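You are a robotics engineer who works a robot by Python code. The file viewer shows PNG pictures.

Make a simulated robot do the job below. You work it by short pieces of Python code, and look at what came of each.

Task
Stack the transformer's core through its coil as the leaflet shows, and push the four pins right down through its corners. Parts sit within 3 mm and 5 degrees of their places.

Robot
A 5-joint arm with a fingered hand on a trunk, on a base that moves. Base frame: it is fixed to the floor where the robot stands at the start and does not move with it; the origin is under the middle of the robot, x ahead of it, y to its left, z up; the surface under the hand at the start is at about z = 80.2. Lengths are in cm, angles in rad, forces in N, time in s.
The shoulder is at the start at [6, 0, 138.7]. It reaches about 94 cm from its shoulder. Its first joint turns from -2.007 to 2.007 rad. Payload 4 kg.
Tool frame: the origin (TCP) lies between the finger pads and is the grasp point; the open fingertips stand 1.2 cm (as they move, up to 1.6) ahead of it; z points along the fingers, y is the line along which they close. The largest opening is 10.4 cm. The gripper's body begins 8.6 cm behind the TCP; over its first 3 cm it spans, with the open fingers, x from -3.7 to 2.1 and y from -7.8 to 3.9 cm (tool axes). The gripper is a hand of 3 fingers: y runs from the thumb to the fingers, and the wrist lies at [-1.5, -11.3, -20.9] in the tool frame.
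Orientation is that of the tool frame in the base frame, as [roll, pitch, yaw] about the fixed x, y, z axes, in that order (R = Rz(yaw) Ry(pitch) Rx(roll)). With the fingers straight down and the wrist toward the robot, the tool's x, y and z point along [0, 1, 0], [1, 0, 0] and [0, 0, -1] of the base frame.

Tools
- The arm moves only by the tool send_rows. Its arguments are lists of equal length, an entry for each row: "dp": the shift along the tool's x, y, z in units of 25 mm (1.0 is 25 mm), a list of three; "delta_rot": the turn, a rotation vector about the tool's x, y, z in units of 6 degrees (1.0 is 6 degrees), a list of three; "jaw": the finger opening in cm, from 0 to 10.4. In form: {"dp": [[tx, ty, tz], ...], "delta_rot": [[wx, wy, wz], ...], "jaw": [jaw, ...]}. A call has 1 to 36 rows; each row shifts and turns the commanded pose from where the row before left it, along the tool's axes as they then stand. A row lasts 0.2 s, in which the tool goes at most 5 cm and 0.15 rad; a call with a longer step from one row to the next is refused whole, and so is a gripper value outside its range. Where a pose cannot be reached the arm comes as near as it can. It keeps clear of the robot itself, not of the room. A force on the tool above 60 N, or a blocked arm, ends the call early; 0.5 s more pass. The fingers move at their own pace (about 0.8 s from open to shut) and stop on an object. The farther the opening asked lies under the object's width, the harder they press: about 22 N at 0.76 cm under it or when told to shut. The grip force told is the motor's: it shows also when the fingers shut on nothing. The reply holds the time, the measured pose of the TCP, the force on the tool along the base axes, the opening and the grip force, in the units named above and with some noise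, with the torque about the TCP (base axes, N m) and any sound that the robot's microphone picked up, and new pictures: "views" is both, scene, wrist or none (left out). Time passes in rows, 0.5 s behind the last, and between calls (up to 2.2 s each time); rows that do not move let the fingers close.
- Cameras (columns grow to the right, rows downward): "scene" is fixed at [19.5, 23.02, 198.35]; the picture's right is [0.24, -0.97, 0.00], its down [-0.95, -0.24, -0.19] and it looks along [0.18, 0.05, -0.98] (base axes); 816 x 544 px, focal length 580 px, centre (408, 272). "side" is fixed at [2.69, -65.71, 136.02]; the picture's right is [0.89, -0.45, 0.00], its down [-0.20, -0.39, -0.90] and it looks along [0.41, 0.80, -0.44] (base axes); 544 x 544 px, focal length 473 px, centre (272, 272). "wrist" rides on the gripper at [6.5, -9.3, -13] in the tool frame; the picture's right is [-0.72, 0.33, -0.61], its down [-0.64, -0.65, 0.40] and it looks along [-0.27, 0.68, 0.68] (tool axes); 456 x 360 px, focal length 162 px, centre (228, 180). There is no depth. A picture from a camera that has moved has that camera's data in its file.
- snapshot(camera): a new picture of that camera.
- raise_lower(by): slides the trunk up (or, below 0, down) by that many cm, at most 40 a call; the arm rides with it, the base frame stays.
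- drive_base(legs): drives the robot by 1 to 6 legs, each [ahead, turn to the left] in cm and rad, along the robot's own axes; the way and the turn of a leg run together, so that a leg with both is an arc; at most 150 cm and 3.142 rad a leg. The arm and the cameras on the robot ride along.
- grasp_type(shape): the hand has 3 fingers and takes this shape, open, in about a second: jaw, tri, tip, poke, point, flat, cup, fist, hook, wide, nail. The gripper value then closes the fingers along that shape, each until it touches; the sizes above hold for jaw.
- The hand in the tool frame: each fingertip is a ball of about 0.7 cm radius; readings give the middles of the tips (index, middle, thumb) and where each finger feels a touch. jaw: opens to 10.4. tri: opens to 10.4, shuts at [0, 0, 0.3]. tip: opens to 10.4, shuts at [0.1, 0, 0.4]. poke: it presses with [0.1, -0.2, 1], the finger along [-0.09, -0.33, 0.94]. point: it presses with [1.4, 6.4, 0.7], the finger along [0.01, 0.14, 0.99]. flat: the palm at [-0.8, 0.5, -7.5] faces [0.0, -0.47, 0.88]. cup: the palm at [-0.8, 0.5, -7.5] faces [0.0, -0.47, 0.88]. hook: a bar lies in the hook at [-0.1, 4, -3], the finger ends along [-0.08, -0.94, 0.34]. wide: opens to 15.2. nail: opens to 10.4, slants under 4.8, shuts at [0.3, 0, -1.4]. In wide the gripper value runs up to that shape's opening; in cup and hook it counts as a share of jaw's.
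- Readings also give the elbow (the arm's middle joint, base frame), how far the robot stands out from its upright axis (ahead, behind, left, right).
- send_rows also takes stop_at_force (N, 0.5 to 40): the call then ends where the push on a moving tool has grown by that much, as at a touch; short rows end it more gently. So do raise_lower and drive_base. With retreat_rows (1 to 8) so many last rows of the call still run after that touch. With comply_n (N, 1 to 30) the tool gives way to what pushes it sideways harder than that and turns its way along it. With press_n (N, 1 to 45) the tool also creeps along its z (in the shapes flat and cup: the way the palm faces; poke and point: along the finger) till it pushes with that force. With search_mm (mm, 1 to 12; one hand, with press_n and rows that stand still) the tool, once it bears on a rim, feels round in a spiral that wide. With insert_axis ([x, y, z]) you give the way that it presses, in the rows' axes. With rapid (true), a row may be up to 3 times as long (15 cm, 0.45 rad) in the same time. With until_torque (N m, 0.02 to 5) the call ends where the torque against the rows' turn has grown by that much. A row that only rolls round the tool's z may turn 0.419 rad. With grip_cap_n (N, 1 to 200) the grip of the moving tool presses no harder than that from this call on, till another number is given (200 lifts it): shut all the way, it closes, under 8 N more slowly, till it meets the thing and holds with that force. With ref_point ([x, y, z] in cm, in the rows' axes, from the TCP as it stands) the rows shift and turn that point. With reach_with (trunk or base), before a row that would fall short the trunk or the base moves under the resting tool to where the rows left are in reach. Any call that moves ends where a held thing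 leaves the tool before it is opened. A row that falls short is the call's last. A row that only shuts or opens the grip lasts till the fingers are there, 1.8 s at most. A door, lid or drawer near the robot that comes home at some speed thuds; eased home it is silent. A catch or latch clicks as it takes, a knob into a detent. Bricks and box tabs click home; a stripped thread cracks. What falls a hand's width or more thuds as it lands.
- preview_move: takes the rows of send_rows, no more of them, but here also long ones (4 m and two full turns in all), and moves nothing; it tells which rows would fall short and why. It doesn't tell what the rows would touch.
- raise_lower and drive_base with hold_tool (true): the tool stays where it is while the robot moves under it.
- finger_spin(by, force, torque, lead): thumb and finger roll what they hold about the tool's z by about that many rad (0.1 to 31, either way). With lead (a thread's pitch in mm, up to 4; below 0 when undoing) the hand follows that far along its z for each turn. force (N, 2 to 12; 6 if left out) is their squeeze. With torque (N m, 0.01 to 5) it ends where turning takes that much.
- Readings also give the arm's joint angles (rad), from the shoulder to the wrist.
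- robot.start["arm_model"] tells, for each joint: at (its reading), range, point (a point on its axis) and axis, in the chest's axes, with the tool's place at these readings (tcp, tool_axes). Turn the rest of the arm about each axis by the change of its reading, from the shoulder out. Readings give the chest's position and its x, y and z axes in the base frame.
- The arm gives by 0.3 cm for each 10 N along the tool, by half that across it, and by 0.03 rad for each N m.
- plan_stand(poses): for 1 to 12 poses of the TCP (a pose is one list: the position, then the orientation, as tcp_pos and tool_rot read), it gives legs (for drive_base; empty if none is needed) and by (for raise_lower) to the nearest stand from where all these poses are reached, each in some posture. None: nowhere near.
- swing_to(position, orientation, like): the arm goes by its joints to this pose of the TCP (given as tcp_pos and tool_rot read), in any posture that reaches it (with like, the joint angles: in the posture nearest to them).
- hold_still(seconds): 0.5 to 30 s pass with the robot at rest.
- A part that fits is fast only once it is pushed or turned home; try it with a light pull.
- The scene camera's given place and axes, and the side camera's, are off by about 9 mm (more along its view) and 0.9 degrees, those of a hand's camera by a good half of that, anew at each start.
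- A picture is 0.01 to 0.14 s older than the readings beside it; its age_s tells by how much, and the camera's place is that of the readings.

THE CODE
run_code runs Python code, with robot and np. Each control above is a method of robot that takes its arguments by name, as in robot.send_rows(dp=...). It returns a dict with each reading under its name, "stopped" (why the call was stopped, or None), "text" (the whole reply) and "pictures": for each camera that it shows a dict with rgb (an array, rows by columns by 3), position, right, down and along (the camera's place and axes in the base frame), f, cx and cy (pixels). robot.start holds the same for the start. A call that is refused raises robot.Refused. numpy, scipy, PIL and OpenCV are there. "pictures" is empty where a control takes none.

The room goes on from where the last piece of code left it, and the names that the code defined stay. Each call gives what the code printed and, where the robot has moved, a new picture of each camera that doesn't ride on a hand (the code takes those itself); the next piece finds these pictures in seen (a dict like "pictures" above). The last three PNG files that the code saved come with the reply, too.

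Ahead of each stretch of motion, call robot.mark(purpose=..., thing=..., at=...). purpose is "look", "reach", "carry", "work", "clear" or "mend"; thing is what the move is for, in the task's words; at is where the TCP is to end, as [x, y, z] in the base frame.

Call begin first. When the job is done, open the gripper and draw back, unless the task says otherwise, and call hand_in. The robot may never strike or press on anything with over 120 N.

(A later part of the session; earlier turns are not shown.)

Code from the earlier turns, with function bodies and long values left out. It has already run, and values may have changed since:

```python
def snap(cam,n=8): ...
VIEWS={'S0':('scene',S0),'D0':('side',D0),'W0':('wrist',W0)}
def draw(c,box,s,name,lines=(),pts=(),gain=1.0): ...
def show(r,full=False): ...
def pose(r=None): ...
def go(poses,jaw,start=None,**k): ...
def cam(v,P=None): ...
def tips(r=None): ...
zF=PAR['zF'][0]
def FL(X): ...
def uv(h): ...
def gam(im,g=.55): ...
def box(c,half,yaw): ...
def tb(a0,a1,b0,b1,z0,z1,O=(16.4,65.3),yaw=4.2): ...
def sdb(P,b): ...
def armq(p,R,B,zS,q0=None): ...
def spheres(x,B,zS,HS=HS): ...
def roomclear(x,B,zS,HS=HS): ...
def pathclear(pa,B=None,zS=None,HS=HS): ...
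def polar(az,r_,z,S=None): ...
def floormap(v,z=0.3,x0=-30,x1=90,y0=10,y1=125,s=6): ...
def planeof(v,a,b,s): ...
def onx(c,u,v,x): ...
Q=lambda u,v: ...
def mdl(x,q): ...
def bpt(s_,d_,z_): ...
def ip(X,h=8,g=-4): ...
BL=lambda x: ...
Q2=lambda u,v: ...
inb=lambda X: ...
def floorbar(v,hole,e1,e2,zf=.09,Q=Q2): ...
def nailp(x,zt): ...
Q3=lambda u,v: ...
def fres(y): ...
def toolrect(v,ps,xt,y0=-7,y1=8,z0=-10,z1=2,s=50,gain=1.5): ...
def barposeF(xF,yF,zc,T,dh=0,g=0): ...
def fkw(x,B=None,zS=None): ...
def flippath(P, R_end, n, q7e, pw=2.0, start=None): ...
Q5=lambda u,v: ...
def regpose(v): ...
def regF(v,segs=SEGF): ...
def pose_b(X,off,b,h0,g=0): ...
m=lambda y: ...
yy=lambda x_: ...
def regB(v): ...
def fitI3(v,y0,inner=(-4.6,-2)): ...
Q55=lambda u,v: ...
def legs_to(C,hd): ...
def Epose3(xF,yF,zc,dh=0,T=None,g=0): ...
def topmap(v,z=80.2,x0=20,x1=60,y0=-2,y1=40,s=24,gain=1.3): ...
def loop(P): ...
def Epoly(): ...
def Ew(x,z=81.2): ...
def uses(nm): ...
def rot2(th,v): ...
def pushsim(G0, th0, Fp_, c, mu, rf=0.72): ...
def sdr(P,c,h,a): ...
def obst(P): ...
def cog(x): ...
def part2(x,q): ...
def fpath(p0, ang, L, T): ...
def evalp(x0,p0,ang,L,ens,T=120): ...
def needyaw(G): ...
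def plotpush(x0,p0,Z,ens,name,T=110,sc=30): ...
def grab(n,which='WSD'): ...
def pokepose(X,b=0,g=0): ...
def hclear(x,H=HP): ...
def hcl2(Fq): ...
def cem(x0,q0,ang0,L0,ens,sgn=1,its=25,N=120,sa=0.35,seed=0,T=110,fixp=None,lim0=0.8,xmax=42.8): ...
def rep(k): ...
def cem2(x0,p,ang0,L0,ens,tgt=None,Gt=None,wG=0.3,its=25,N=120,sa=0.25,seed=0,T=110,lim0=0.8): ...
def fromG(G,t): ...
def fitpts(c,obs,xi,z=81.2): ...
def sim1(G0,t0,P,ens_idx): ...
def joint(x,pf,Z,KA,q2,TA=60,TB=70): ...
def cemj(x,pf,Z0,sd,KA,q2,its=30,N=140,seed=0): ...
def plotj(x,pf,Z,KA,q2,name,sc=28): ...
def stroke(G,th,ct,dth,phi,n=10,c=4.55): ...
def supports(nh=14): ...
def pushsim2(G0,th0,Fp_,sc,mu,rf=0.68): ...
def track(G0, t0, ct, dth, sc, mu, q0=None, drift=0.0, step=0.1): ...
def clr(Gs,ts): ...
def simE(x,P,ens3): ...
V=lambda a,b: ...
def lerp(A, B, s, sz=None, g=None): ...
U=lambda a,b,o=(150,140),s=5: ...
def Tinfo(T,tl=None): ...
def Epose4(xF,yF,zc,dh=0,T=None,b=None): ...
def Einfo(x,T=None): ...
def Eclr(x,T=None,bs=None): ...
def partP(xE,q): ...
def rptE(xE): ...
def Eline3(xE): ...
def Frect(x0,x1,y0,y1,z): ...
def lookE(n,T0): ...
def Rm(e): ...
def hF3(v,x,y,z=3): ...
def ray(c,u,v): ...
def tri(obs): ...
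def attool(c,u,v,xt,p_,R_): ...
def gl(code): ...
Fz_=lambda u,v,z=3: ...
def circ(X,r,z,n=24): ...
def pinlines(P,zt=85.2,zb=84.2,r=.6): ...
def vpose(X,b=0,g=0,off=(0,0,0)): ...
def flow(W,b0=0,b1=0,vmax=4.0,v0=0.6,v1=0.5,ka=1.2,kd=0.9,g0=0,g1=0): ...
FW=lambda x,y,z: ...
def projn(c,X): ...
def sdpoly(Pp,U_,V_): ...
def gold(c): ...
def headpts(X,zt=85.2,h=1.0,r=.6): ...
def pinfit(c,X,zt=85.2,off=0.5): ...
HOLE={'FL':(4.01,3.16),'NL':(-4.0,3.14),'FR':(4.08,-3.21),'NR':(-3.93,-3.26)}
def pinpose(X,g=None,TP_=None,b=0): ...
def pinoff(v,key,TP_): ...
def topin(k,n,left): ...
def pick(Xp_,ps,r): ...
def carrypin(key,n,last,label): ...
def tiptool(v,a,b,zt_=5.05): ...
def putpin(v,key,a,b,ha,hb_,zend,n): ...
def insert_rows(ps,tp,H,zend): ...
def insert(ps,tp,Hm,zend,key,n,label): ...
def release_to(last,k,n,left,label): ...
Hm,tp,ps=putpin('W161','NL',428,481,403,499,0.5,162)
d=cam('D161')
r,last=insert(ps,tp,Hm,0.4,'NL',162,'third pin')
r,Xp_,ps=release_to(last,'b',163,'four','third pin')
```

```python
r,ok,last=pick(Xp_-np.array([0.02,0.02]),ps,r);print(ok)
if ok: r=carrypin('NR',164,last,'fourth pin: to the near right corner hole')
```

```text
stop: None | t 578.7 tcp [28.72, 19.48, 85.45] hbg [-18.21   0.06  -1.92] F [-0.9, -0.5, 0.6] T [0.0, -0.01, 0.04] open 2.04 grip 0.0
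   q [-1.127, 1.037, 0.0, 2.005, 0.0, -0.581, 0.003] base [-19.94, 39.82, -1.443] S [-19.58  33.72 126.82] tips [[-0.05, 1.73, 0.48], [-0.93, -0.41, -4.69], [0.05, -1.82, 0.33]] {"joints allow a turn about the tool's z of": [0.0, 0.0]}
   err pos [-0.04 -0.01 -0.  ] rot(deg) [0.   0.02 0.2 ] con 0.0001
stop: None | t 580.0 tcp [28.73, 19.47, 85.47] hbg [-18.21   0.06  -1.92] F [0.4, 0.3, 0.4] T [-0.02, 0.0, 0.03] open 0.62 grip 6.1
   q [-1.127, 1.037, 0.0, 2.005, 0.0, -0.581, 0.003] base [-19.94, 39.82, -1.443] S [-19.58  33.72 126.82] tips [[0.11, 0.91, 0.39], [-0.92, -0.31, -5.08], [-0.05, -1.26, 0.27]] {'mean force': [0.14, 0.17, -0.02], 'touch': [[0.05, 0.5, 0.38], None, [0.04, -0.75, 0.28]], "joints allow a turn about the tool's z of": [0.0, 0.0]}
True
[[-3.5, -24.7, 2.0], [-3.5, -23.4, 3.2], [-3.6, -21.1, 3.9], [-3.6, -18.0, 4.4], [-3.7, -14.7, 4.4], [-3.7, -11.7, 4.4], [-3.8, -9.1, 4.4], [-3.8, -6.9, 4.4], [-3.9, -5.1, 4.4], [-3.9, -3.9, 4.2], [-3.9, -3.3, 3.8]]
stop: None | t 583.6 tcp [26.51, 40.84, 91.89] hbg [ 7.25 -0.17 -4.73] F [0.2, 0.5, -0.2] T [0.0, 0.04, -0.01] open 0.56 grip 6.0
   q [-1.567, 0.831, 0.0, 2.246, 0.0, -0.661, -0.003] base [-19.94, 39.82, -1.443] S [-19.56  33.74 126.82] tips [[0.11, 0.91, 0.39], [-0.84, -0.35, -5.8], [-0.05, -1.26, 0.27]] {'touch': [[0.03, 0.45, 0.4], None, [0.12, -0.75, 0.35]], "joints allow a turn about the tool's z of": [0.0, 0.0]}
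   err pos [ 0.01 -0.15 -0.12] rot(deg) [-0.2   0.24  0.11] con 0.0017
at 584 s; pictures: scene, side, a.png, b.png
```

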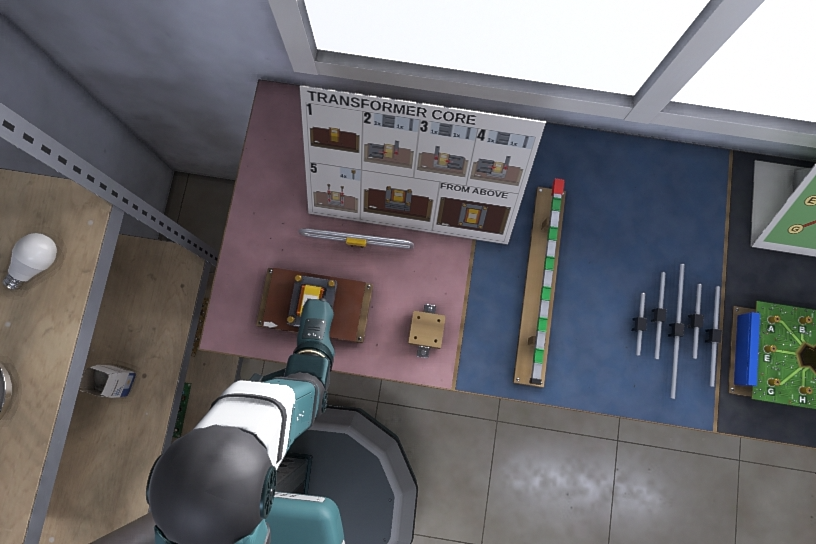

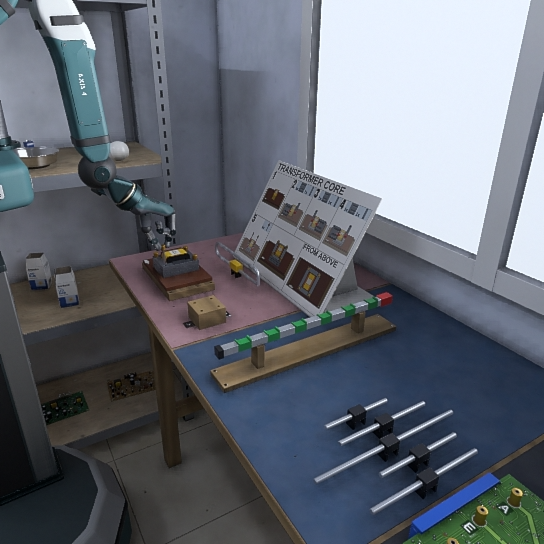

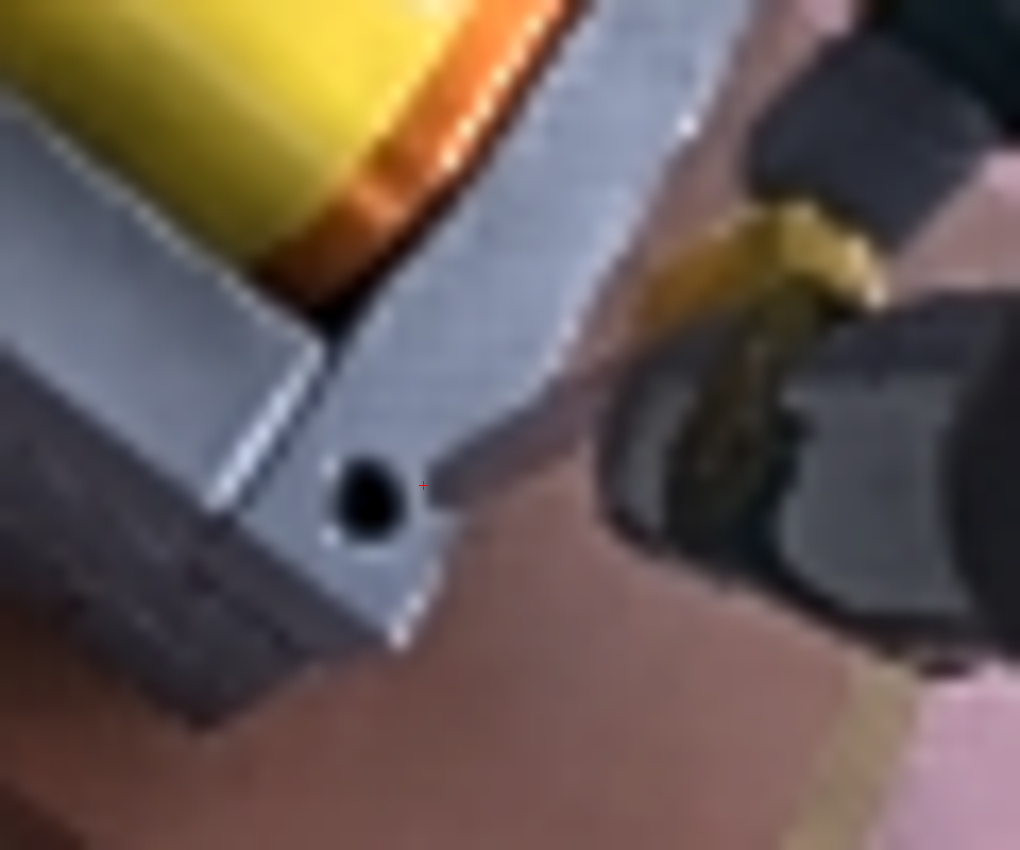

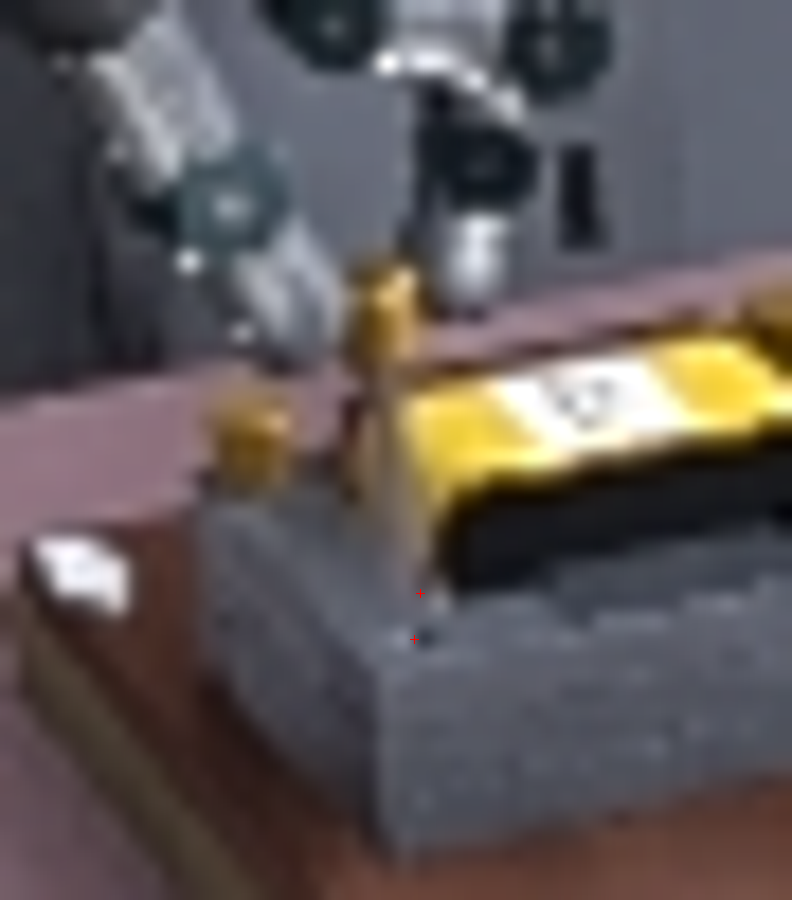

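```python
Hm,tp,ps=putpin('W164','NR',425,499,367,499,0.5,165)
d=cam('D164')
print('side: predicted tip-hole px',projn(d,tp)[0]-projn(d,Hm)[0],'seen',np.array([415-424,595-638])/18)
if np.linalg.norm((Hm-tp)[:2])<0.45 and 3.3<tp[2]-zF<4.0:
    r,last=insert(ps,tp,Hm,0.5,'NR',165,'fourth pin')
```

```text
tip tool [-0.01 -0.41  5.05]
hole px [191.72 219.52] F [-3.77 -3.32  2.99] tip F [-3.9  -3.47  3.72] tip px [195.   219.35] hbg [ 7.21 -0.15 -4.84]
manual hole [-3.76 -3.29  2.99]
shift [ 0.12  0.18 -0.73]
side: predicted tip-hole px [-0.56 -2.33] seen [-0.5  -2.39]
stop: None | t 586.2 tcp [26.6, 41.02, 88.65] hbg [ 7.23  0.   -5.08] F [-0.4, 0.2, 0.6] T [-0.01, 0.05, 0.0] open 0.56 grip 6.3
   q [-1.571, 0.935, 0.0, 2.194, 0.0, -0.723, 0.0] base [-19.94, 39.82, -1.443] S [-19.59  33.73 126.82] tips [[0.11, 0.91, 0.39], [-0.84, -0.35, -5.8], [-0.05, -1.26, 0.27]] {'touch': [[0.05, 0.4, 0.41], None, [0.08, -0.68, 0.31]], "joints allow a turn about the tool's z of": [0.0, 0.0]}
   err pos [-0.15 -0.03 -0.11] rot(deg) [ 0.18 -0.21  0.03] con 0.0017
at 586 s; pictures: scene, side, b.png, c.png
```

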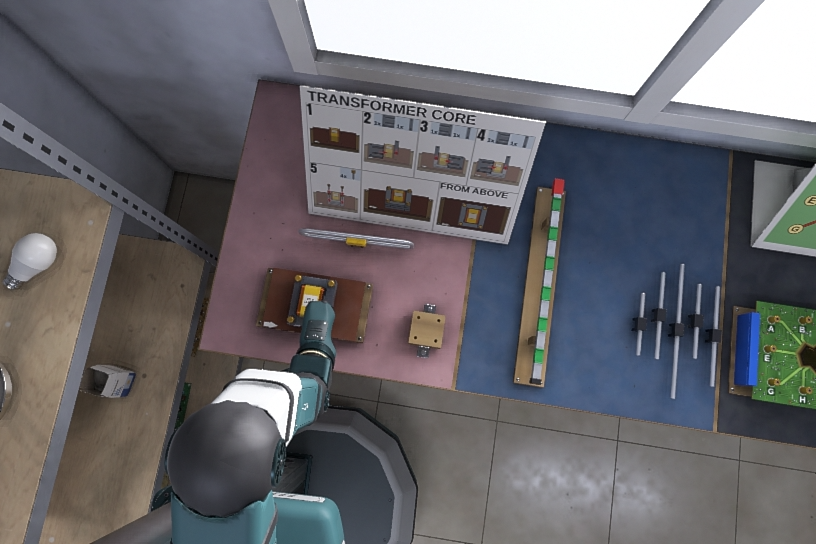

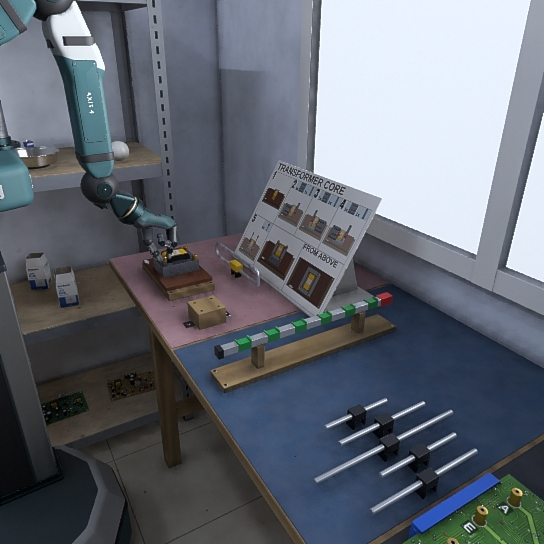

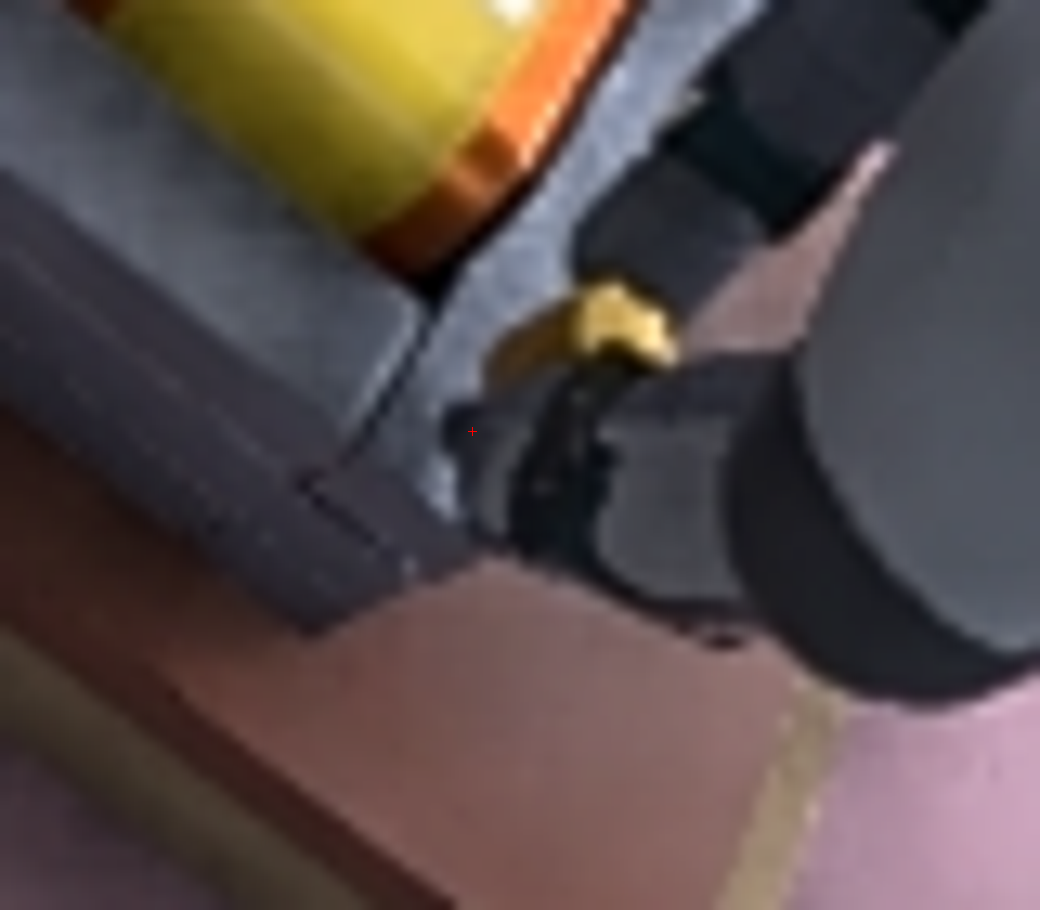

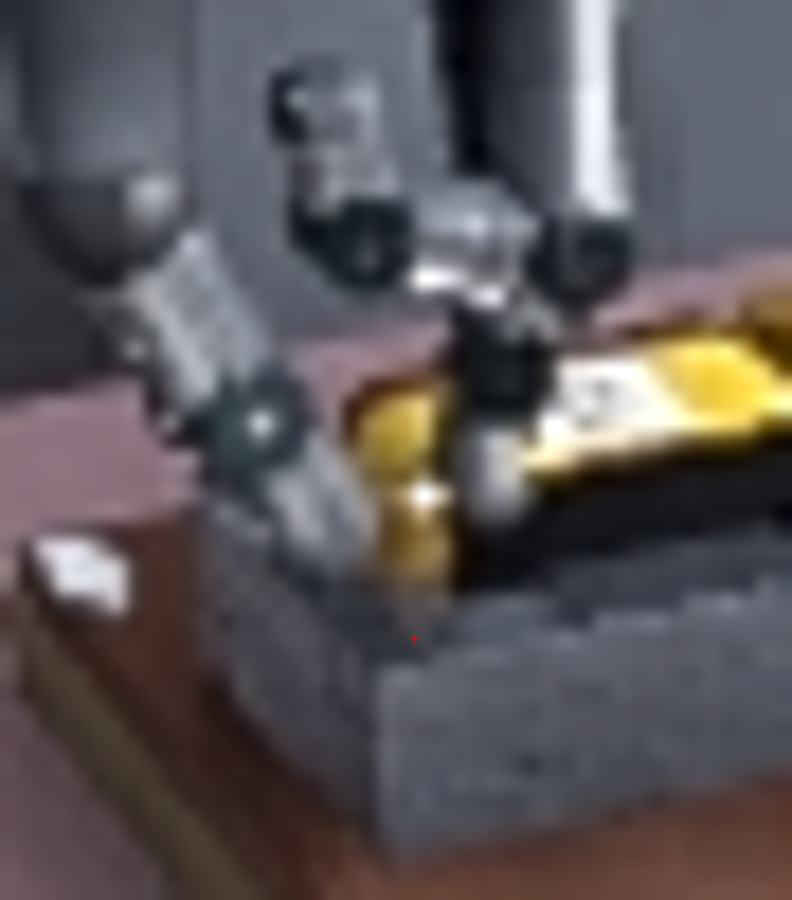

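```python
p,R=last
robot.mark(purpose='clear',thing='fourth pin',at=list(np.round(p+[0,0,1.9],2)))
r=show(robot.send_rows(dp=[[0,0,0]],delta_rot=[[0,0,0]],jaw=[2.1]))
TIPB=np.array([0.18,0.02,0.33]);GPP=-10.0
hv=vpose(FW(*HOLE['NR'],6.9),0,GPP,off=TIPB)
pa=[lerp(last,hv,0.0,0.3),lerp(last,hv,0.4,0.72),hv]
r=go(pa,2.1,start=last)
robot.mark(purpose='reach',thing='the four pin heads',at=list(np.round(vpose(FW(*HOLE['NR'],4.75),0,GPP,off=TIPB)[0],2)))
r=show(robot.grasp_type(shape='poke'))
grab(166,'WSD');d=cam('D166');w=cam('W166')
draw(d,(148,235,208,285),17,'b.png',lines=[circ(FW(*HOLE[j],3),.6,zF+z) for j in HOLE for z in (3,4)],gain=1.5)
draw(w,(110,130,280,270),6,'a.png',lines=[circ(FW(*HOLE[j],3),.6,zF+z) for j in HOLE for z in (3,4)],gain=1.3)
```

```text
stop: None | t 587.5 tcp [26.61, 41.02, 88.65] hbg [ 7.23  0.   -5.08] F [-0.2, -0.5, 0.1] T [0.0, 0.0, 0.0] open 2.1 grip 0.0
   q [-1.571, 0.935, 0.0, 2.194, 0.0, -0.723, 0.0] base [-19.94, 39.82, -1.443] S [-19.58  33.73 126.82] tips [[-0.01, 1.82, 0.34], [-0.7, -0.44, -5.12], [-0.04, -1.86, 0.31]] {'mean force': [-0.16, 0.09, 0.07], "joints allow a turn about the tool's z of": [0.0, 0.0]}
stop: None | t 588.6 tcp [26.53, 41.0, 90.37] hbg [  7.2   -0.17 -10.18] F [0.0, 0.2, -1.1] T [0.03, -0.01, 0.01] open 2.1 grip 0.1
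   q [-1.571, 0.916, 0.0, 2.258, 0.0, -0.855, 0.0] base [-19.94, 39.82, -1.443] S [-19.58  33.72 126.82] tips [[-0.01, 1.82, 0.34], [-0.93, -0.44, -4.7], [-0.04, -1.86, 0.31]] {"joints allow a turn about the tool's z of": [0.0, 0.0]}
   err pos [-0.02  0.12 -0.05] rot(deg) [-0.15 -0.2   0.21] con -0.0024
stop: None | t 590.2 tcp [26.52, 41.02, 90.35] hbg [  7.2   -0.17 -10.18] F [0.6, -0.2, -0.1] T [-0.01, -0.01, 0.01] open 0.0 grip 0.1
   q [-1.571, 0.918, 0.0, 2.257, 0.0, -0.855, 0.0] base [-19.94, 39.82, -1.443] S [-19.58  33.72 126.82] tips [[0.14, 0.47, 0.52], [-0.88, -0.32, -4.34], [1.1, -0.02, -3.72]] {}
at 590 s; pictures: scene, side, b.png, a.png
```

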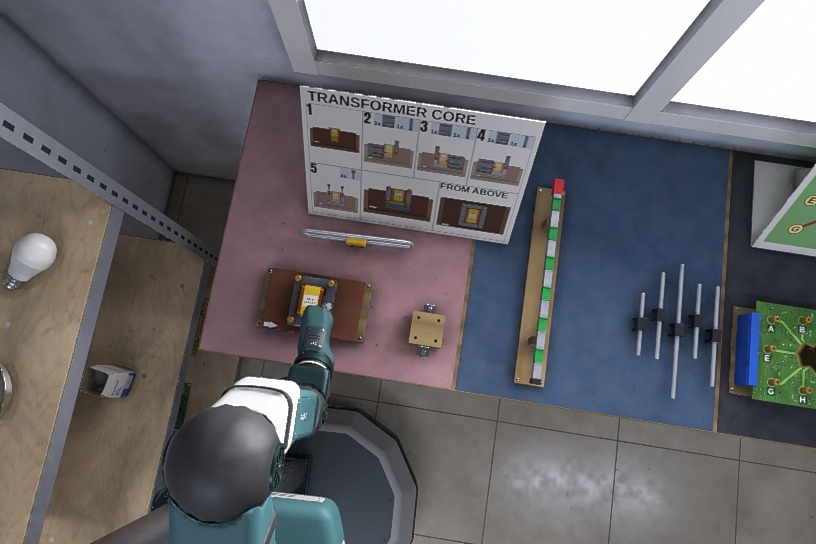

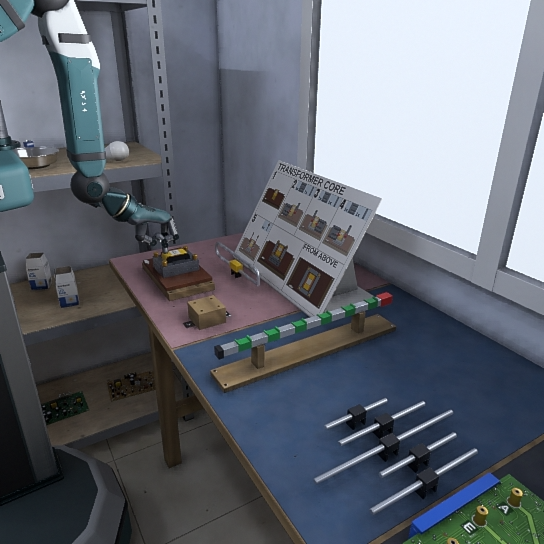

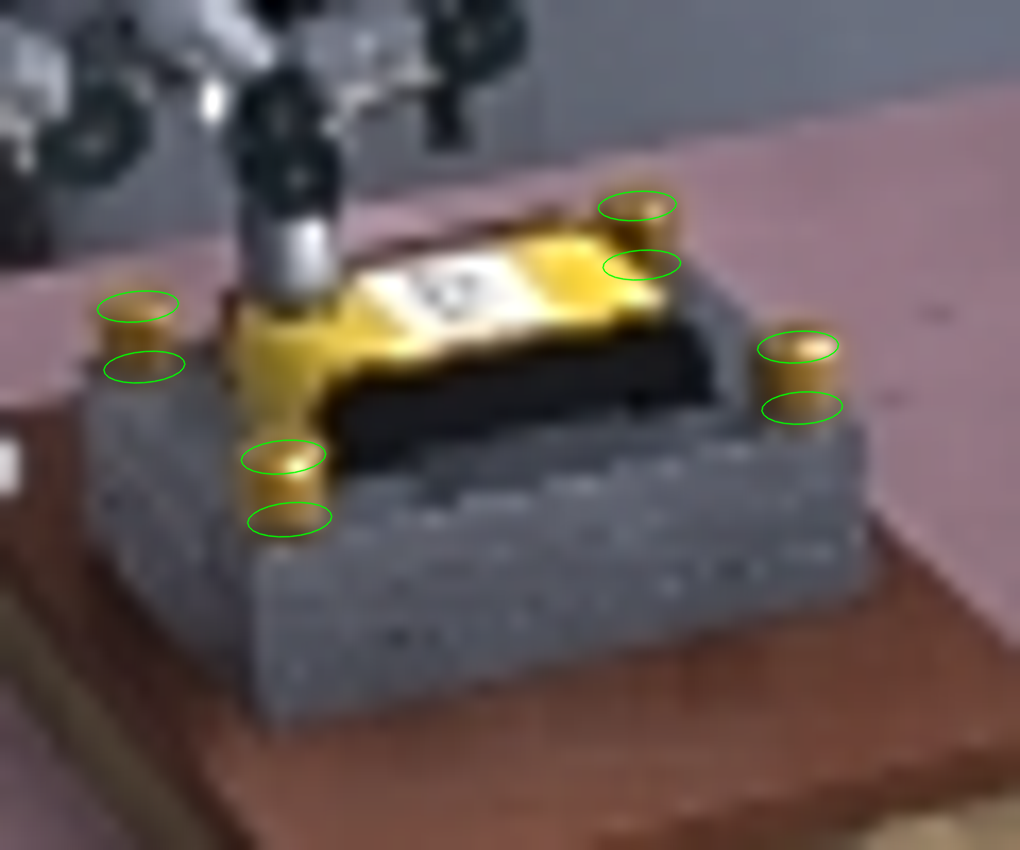

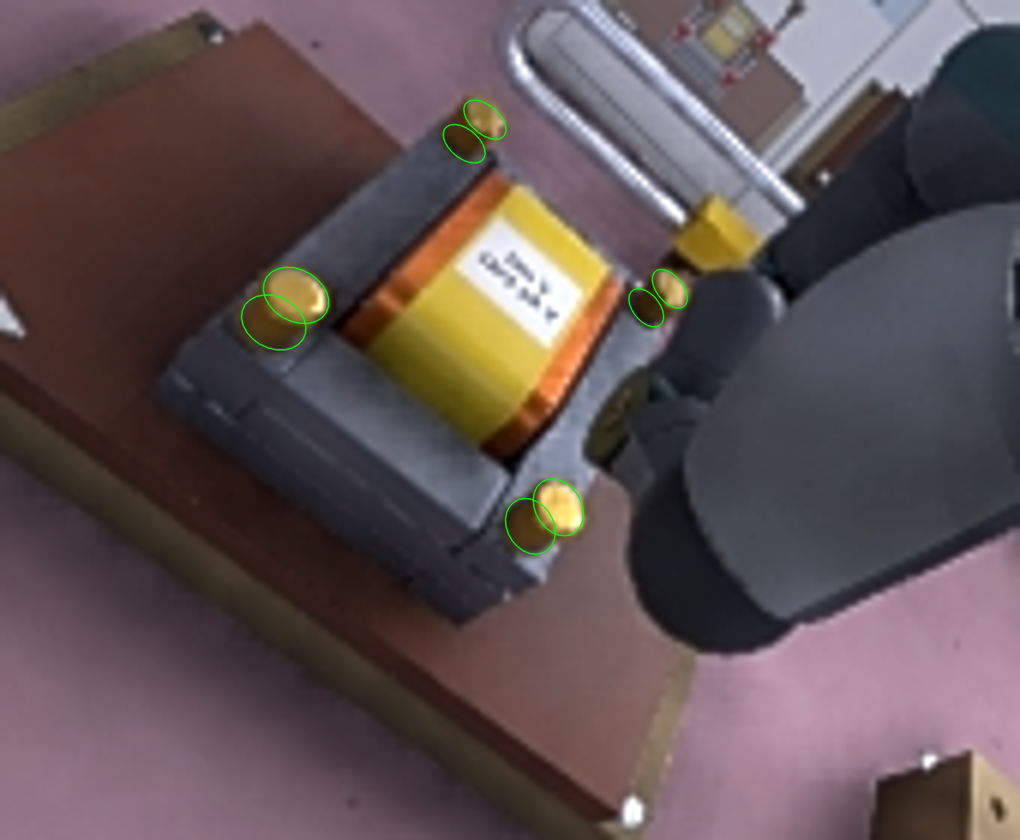

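```python
def fp_(key,z,dx=0,dy=0): return vpose(FW(HOLE[key][0]+dx,HOLE[key][1]+dy,z),0,GPP,off=TIPB)
def presspin(key,start=None,zs=(5.15,4.98,4.84,4.72,4.6,4.48,4.36,4.24,4.12),pre=(),**k):
    robot.mark(purpose='work',thing='pin in the %s corner: push it right down'%dict(NR='near right',NL='near left',FL='far left',FR='far right')[key],at=list(np.round(fp_(key,4.7)[0],2)))
    r=go(list(pre)+[fp_(key,z) for z in zs],10.4,start=start,stop_at_force=10.0,**k)
    p,R=pose(r);t=(r.get('touch') or [None])[0]
    print(key,'tip F',np.array(FL(tips(r)[0])).ravel(),'touch F',None if t is None else np.array(FL(p+R@np.array(t))).ravel(),[l for l in r['text'].split('\n') if 'sound' in l or 'click' in l])
    return r
r=presspin('NR',start=hv,pre=[fp_('NR',z) for z in (6.5,6.0,5.5)],grip_cap_n=200)
grab(167,'D');d=cam('D167')
draw(d,(148,235,208,285),17,'b.png',lines=[circ(FW(*HOLE[j],3),.6,zF+z) for j in HOLE for z in (3,4)],gain=1.5)
```

```text
stop: stopped in row 12: the force on the tool changed by as much as was asked; the commanded pose now lies on the row's line, as far along as the tool got | t 593.1 tcp [26.67, 40.78, 88.24] hbg [  7.08  -0.12 -10.12] F [1.1, 0.3, 1.1] T [-0.01, -0.04, -0.02] open 0.0 grip 0.0
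   q [-1.569, 0.986, 0.0, 2.218, 0.0, -0.885, 0.0] base [-19.94, 39.82, -1.443] S [-19.6   33.72 126.81] tips [[0.22, 0.1, 0.32], [-0.98, -0.4, -4.64], [0.56, -0.27, -4.11]] {'touch': [[0.21, 0.11, 0.87], None, None], "joints allow a turn about the tool's z of": [0.0, 0.0], 'stopped in row 12': "the force on the tool changed by as much as was asked; the commanded pose now lies on the row's line, as far along as the tool got"}
   err pos [ 0.12 -0.1   0.6 ] rot(deg) [-0.1  -0.13  0.08] con 0.002
NR tip F [-3.74 -3.32  4.74] touch F [-3.64 -3.33  4.2 ] []
at 593 s; pictures: scene, side, b.png
```

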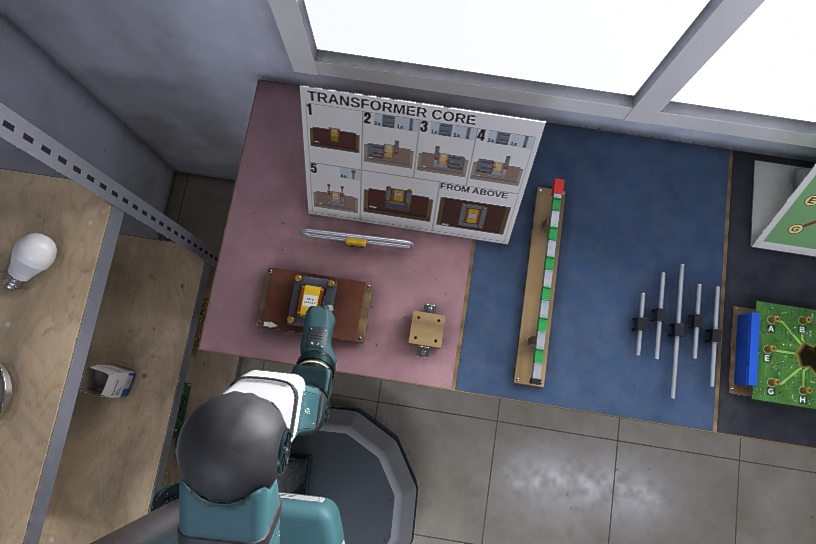

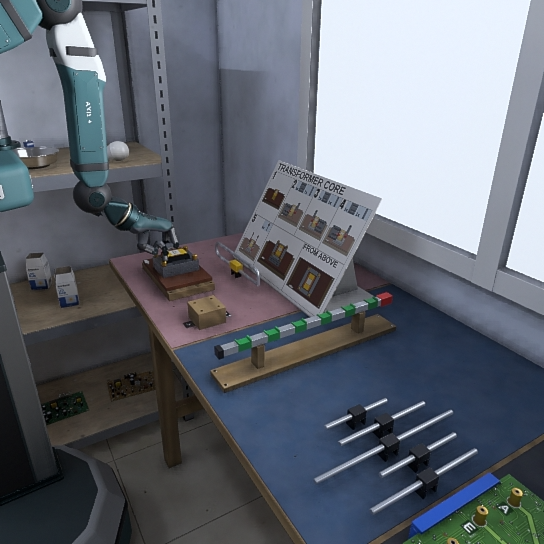

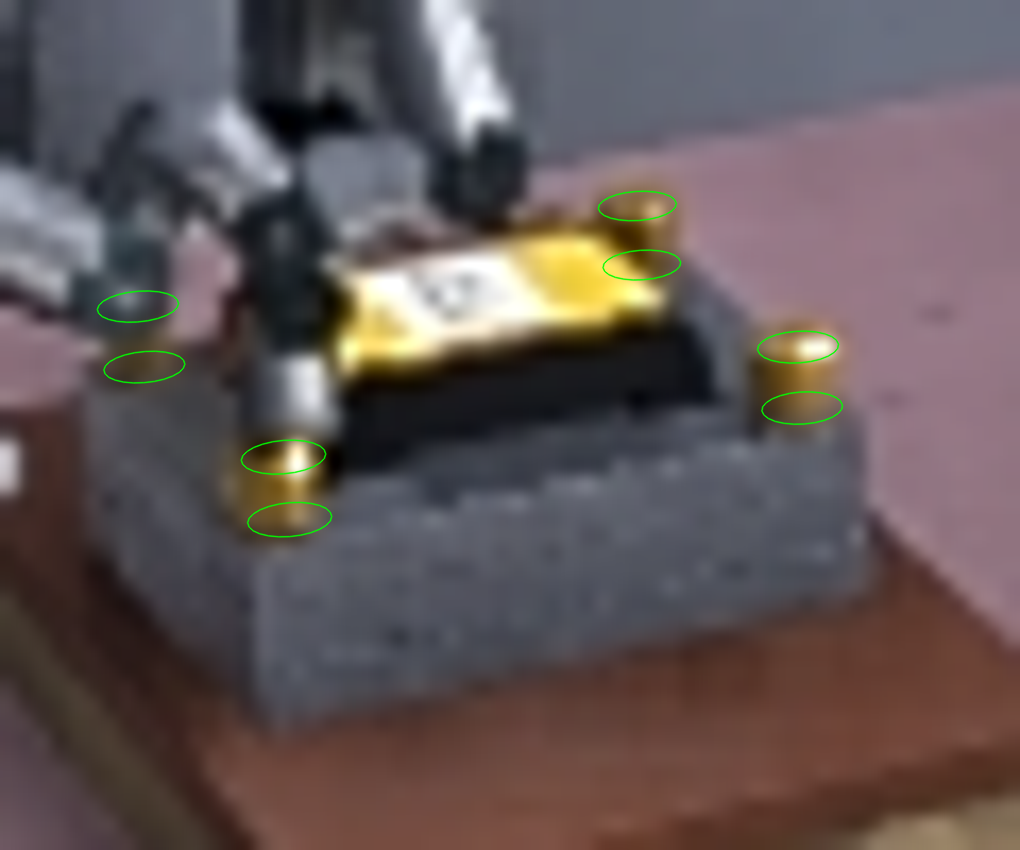

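```python
def hop(a,b):
    A=np.array(HOLE[a]);B=np.array(HOLE[b]);out=[]
    for u,z in ((0.0,5.35),(0.12,5.95),(0.38,6.2),(0.66,6.2),(0.9,5.95),(1.0,5.55)):
        X=A+(B-A)*u;out.append(vpose(FW(X[0],X[1],z),0,GPP,off=TIPB))
    return out
for a,b in (('NR','NL'),('NL','FL'),('FL','FR')):
    pa=hop(a,b)
    robot.mark(purpose='reach',thing='next pin head',at=list(np.round(pa[-1][0],2)))
    r=go(pa,10.4)
    r=presspin(b,start=(0.5*(pa[-1][0]+pose(r)[0]),pa[-1][1]),zs=(5.2,4.98,4.82,4.68,4.54,4.4,4.26,4.12,4.0))
    tz=np.array(FL(tips(r)[0])).ravel()[2]
    if r['stopped'] is None or abs(tz-4.74)>0.3: print('check',b);break
grab(168,'D');d=cam('D168')
draw(d,(148,235,208,285),17,'b.png',lines=[circ(FW(*HOLE[j],3),.6,zF+z) for j in HOLE for z in (3,4)],gain=1.5)
```

```text
stop: None | t 594.8 tcp [25.91, 47.41, 88.95] hbg [14.82  0.17 -9.95] F [-0.4, 0.3, 0.0] T [0.0, 0.03, -0.01] open 0.0 grip 0.1
   q [-1.705, 0.963, 0.0, 2.208, 0.0, -0.848, 0.005] base [-19.94, 39.82, -1.443] S [-19.57  33.72 126.82] tips [[0.3, -0.01, 0.25], [-0.98, -0.4, -4.64], [0.56, -0.27, -4.11]] {"joints allow a turn about the tool's z of": [0.0, 0.0]}
   err pos [-0.13  0.16 -0.12] rot(deg) [0.15 0.1  0.15] con 0.0017
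stop: stopped in row 7: the force on the tool changed by as much as was asked; the commanded pose now lies on the row's line, as far along as the tool got | t 596.7 tcp [26.0, 47.43, 88.4] hbg [ 14.59   0.17 -10.23] F [0.2, 0.1, 1.3] T [0.0, -0.01, -0.01] open 0.0 grip 0.1
   q [-1.705, 0.984, 0.0, 2.196, 0.0, -0.862, 0.005] base [-19.94, 39.82, -1.443] S [-19.6   33.72 126.81] tips [[0.19, -0.11, 0.2], [-0.98, -0.4, -4.64], [0.56, -0.27, -4.11]] {"joints allow a turn about the tool's z of": [0.0, 0.0], 'stopped in row 7': "the force on the tool changed by as much as was asked; the commanded pose now lies on the row's line, as far along as the tool got"}
   err pos [-0.04  0.18  0.88] rot(deg) [ 0.23 -0.18 -0.09] con -0.0023
NL tip F [-4.18  3.3   4.98] touch F None []
stop: None | t 598.3 tcp [33.88, 47.76, 89.03] hbg [13.52 -0.23 -9.66] F [0.1, 0.2, 0.3] T [0.01, 0.01, 0.0] open 0.0 grip 0.0
   q [-1.676, 1.002, 0.0, 1.958, 0.0, -0.632, -0.005] base [-19.94, 39.82, -1.443] S [-19.59  33.73 126.82] tips [[0.3, 0.03, 0.27], [-0.98, -0.4, -4.64], [0.56, -0.27, -4.11]] {"joints allow a turn about the tool's z of": [0.0, 0.0]}
   err pos [-0.14 -0.1  -0.04] rot(deg) [-0.3   0.28  0.26] con 0.0017
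stop: stopped in row 7: the force on the tool changed by as much as was asked; the commanded pose now lies on the row's line, as far along as the tool got | t 600.2 tcp [34.01, 47.98, 88.41] hbg [ 13.39  -0.17 -10.06] F [0.6, -0.1, 0.3] T [0.0, -0.01, 0.0] open 0.0 grip 0.1
   q [-1.676, 1.023, 0.0, 1.946, 0.0, -0.648, -0.003] base [-19.94, 39.82, -1.443] S [-19.7   33.69 126.77] tips [[0.21, 0.14, 0.34], [-0.98, -0.4, -4.64], [0.56, -0.27, -4.11]] {"joints allow a turn about the tool's z of": [0.0, 0.0], 'stopped in row 7': "the force on the tool changed by as much as was asked; the commanded pose now lies on the row's line, as far along as the tool got"}
   err pos [-0.01  0.12  0.89] rot(deg) [-0.15 -0.1   0.15] con -0.0028
FL tip F [4.12 3.33 4.9 ] touch F None []
stop: None | t 601.8 tcp [34.44, 41.46, 89.15] hbg [ 6.48  0.06 -9.66] F [1.0, -0.2, 0.6] T [0.01, -0.01, -0.01] open 0.0 grip 0.0
   q [-1.559, 0.997, 0.0, 1.984, 0.0, -0.651, 0.0] base [-19.94, 39.82, -1.441] S [-19.45  33.64 126.91] tips [[0.23, 0.05, 0.26], [-0.98, -0.4, -4.64], [0.56, -0.27, -4.11]] {"joints allow a turn about the tool's z of": [0.0, 0.0]}
   err pos [-0.1  -0.06  0.08] rot(deg) [ 0.02  0.34 -0.15] con -0.0023
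stop: stopped in row 9: the force on the tool changed by as much as was asked; the commanded pose now lies on the row's line, as far along as the tool got | t 604.1 tcp [34.61, 41.5, 88.09] hbg [  6.53   0.06 -10.  ] F [-1.0, 0.5, 3.7] T [0.02, 0.0, -0.01] open 0.0 grip 0.0
   q [-1.559, 1.023, 0.0, 1.969, 0.0, -0.668, 0.002] base [-19.94, 39.82, -1.441] S [-19.5   33.64 126.91] tips [[0.26, 0.0, 0.32], [-0.98, -0.4, -4.64], [0.56, -0.27, -4.11]] {'touch': [[0.19, -0.01, 0.87], None, None], "joints allow a turn about the tool's z of": [0.0, 0.0], 'stopped in row 9': "the force on the tool changed by as much as was asked; the commanded pose now lies on the row's line, as far along as the tool got"}
   err pos [ 0.07 -0.02  0.57] rot(deg) [ 0.06  0.   -0.18] con -0.0015
FR tip F [ 4.13 -3.15  4.57] touch F [ 4.22 -3.22  4.03] []
at 604 s; pictures: scene, side, b.png
```

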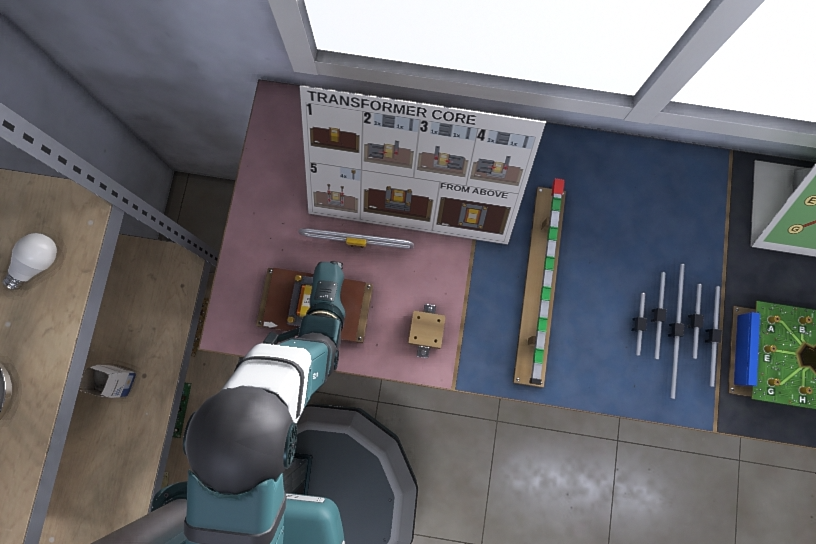

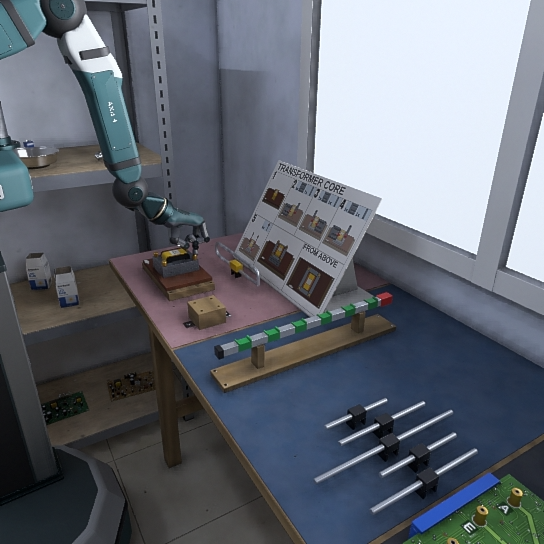

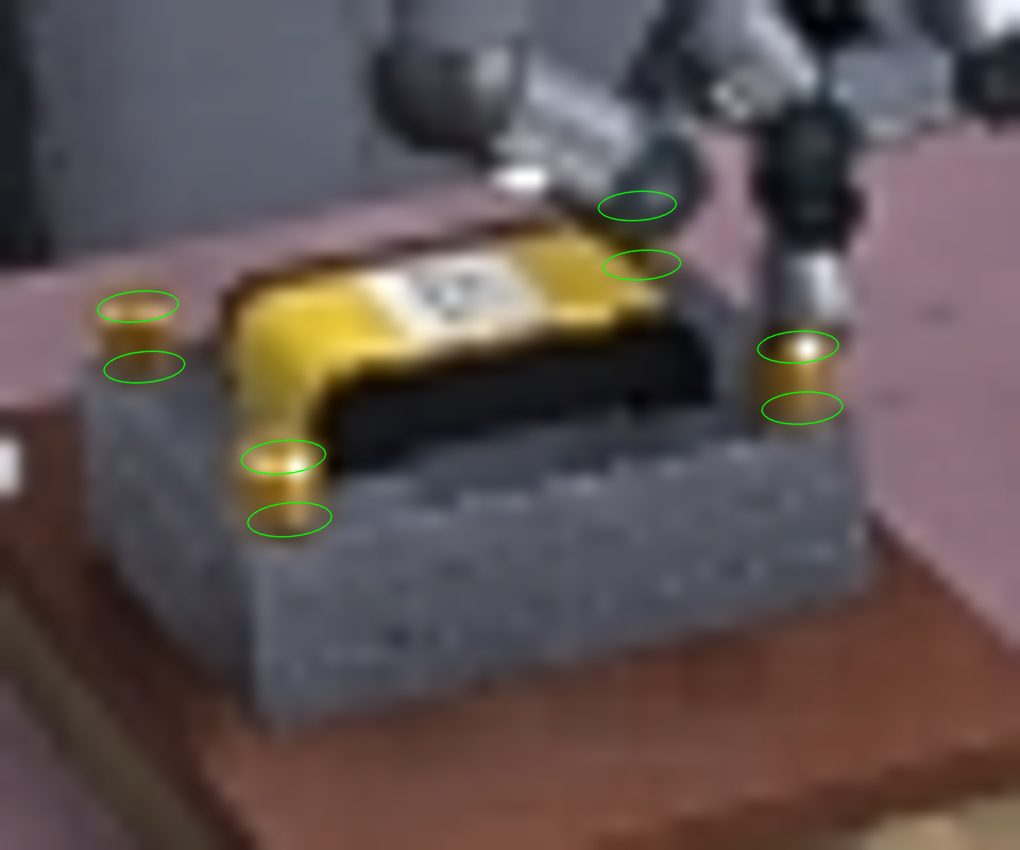

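```python
VIEWS['W168']=('wrist',snap('wrist',16));w=cam('W168')
draw(w,(40,150,260,360),5,'a.png',lines=[circ(FW(*HOLE[j],3),.6,zF+z) for j in HOLE for z in (3,4)]+[Frect(-4.8,4.8,-4,4,3)],gain=1.4)
w6=cam('W166')
draw(w6,(135,160,185,205),20,'b.png',gain=1.8)
draw(w6,(170,135,235,195),16,'c.png',gain=1.8)
```

```text
at 604 s; pictures: a.png, b.png, c.png
```

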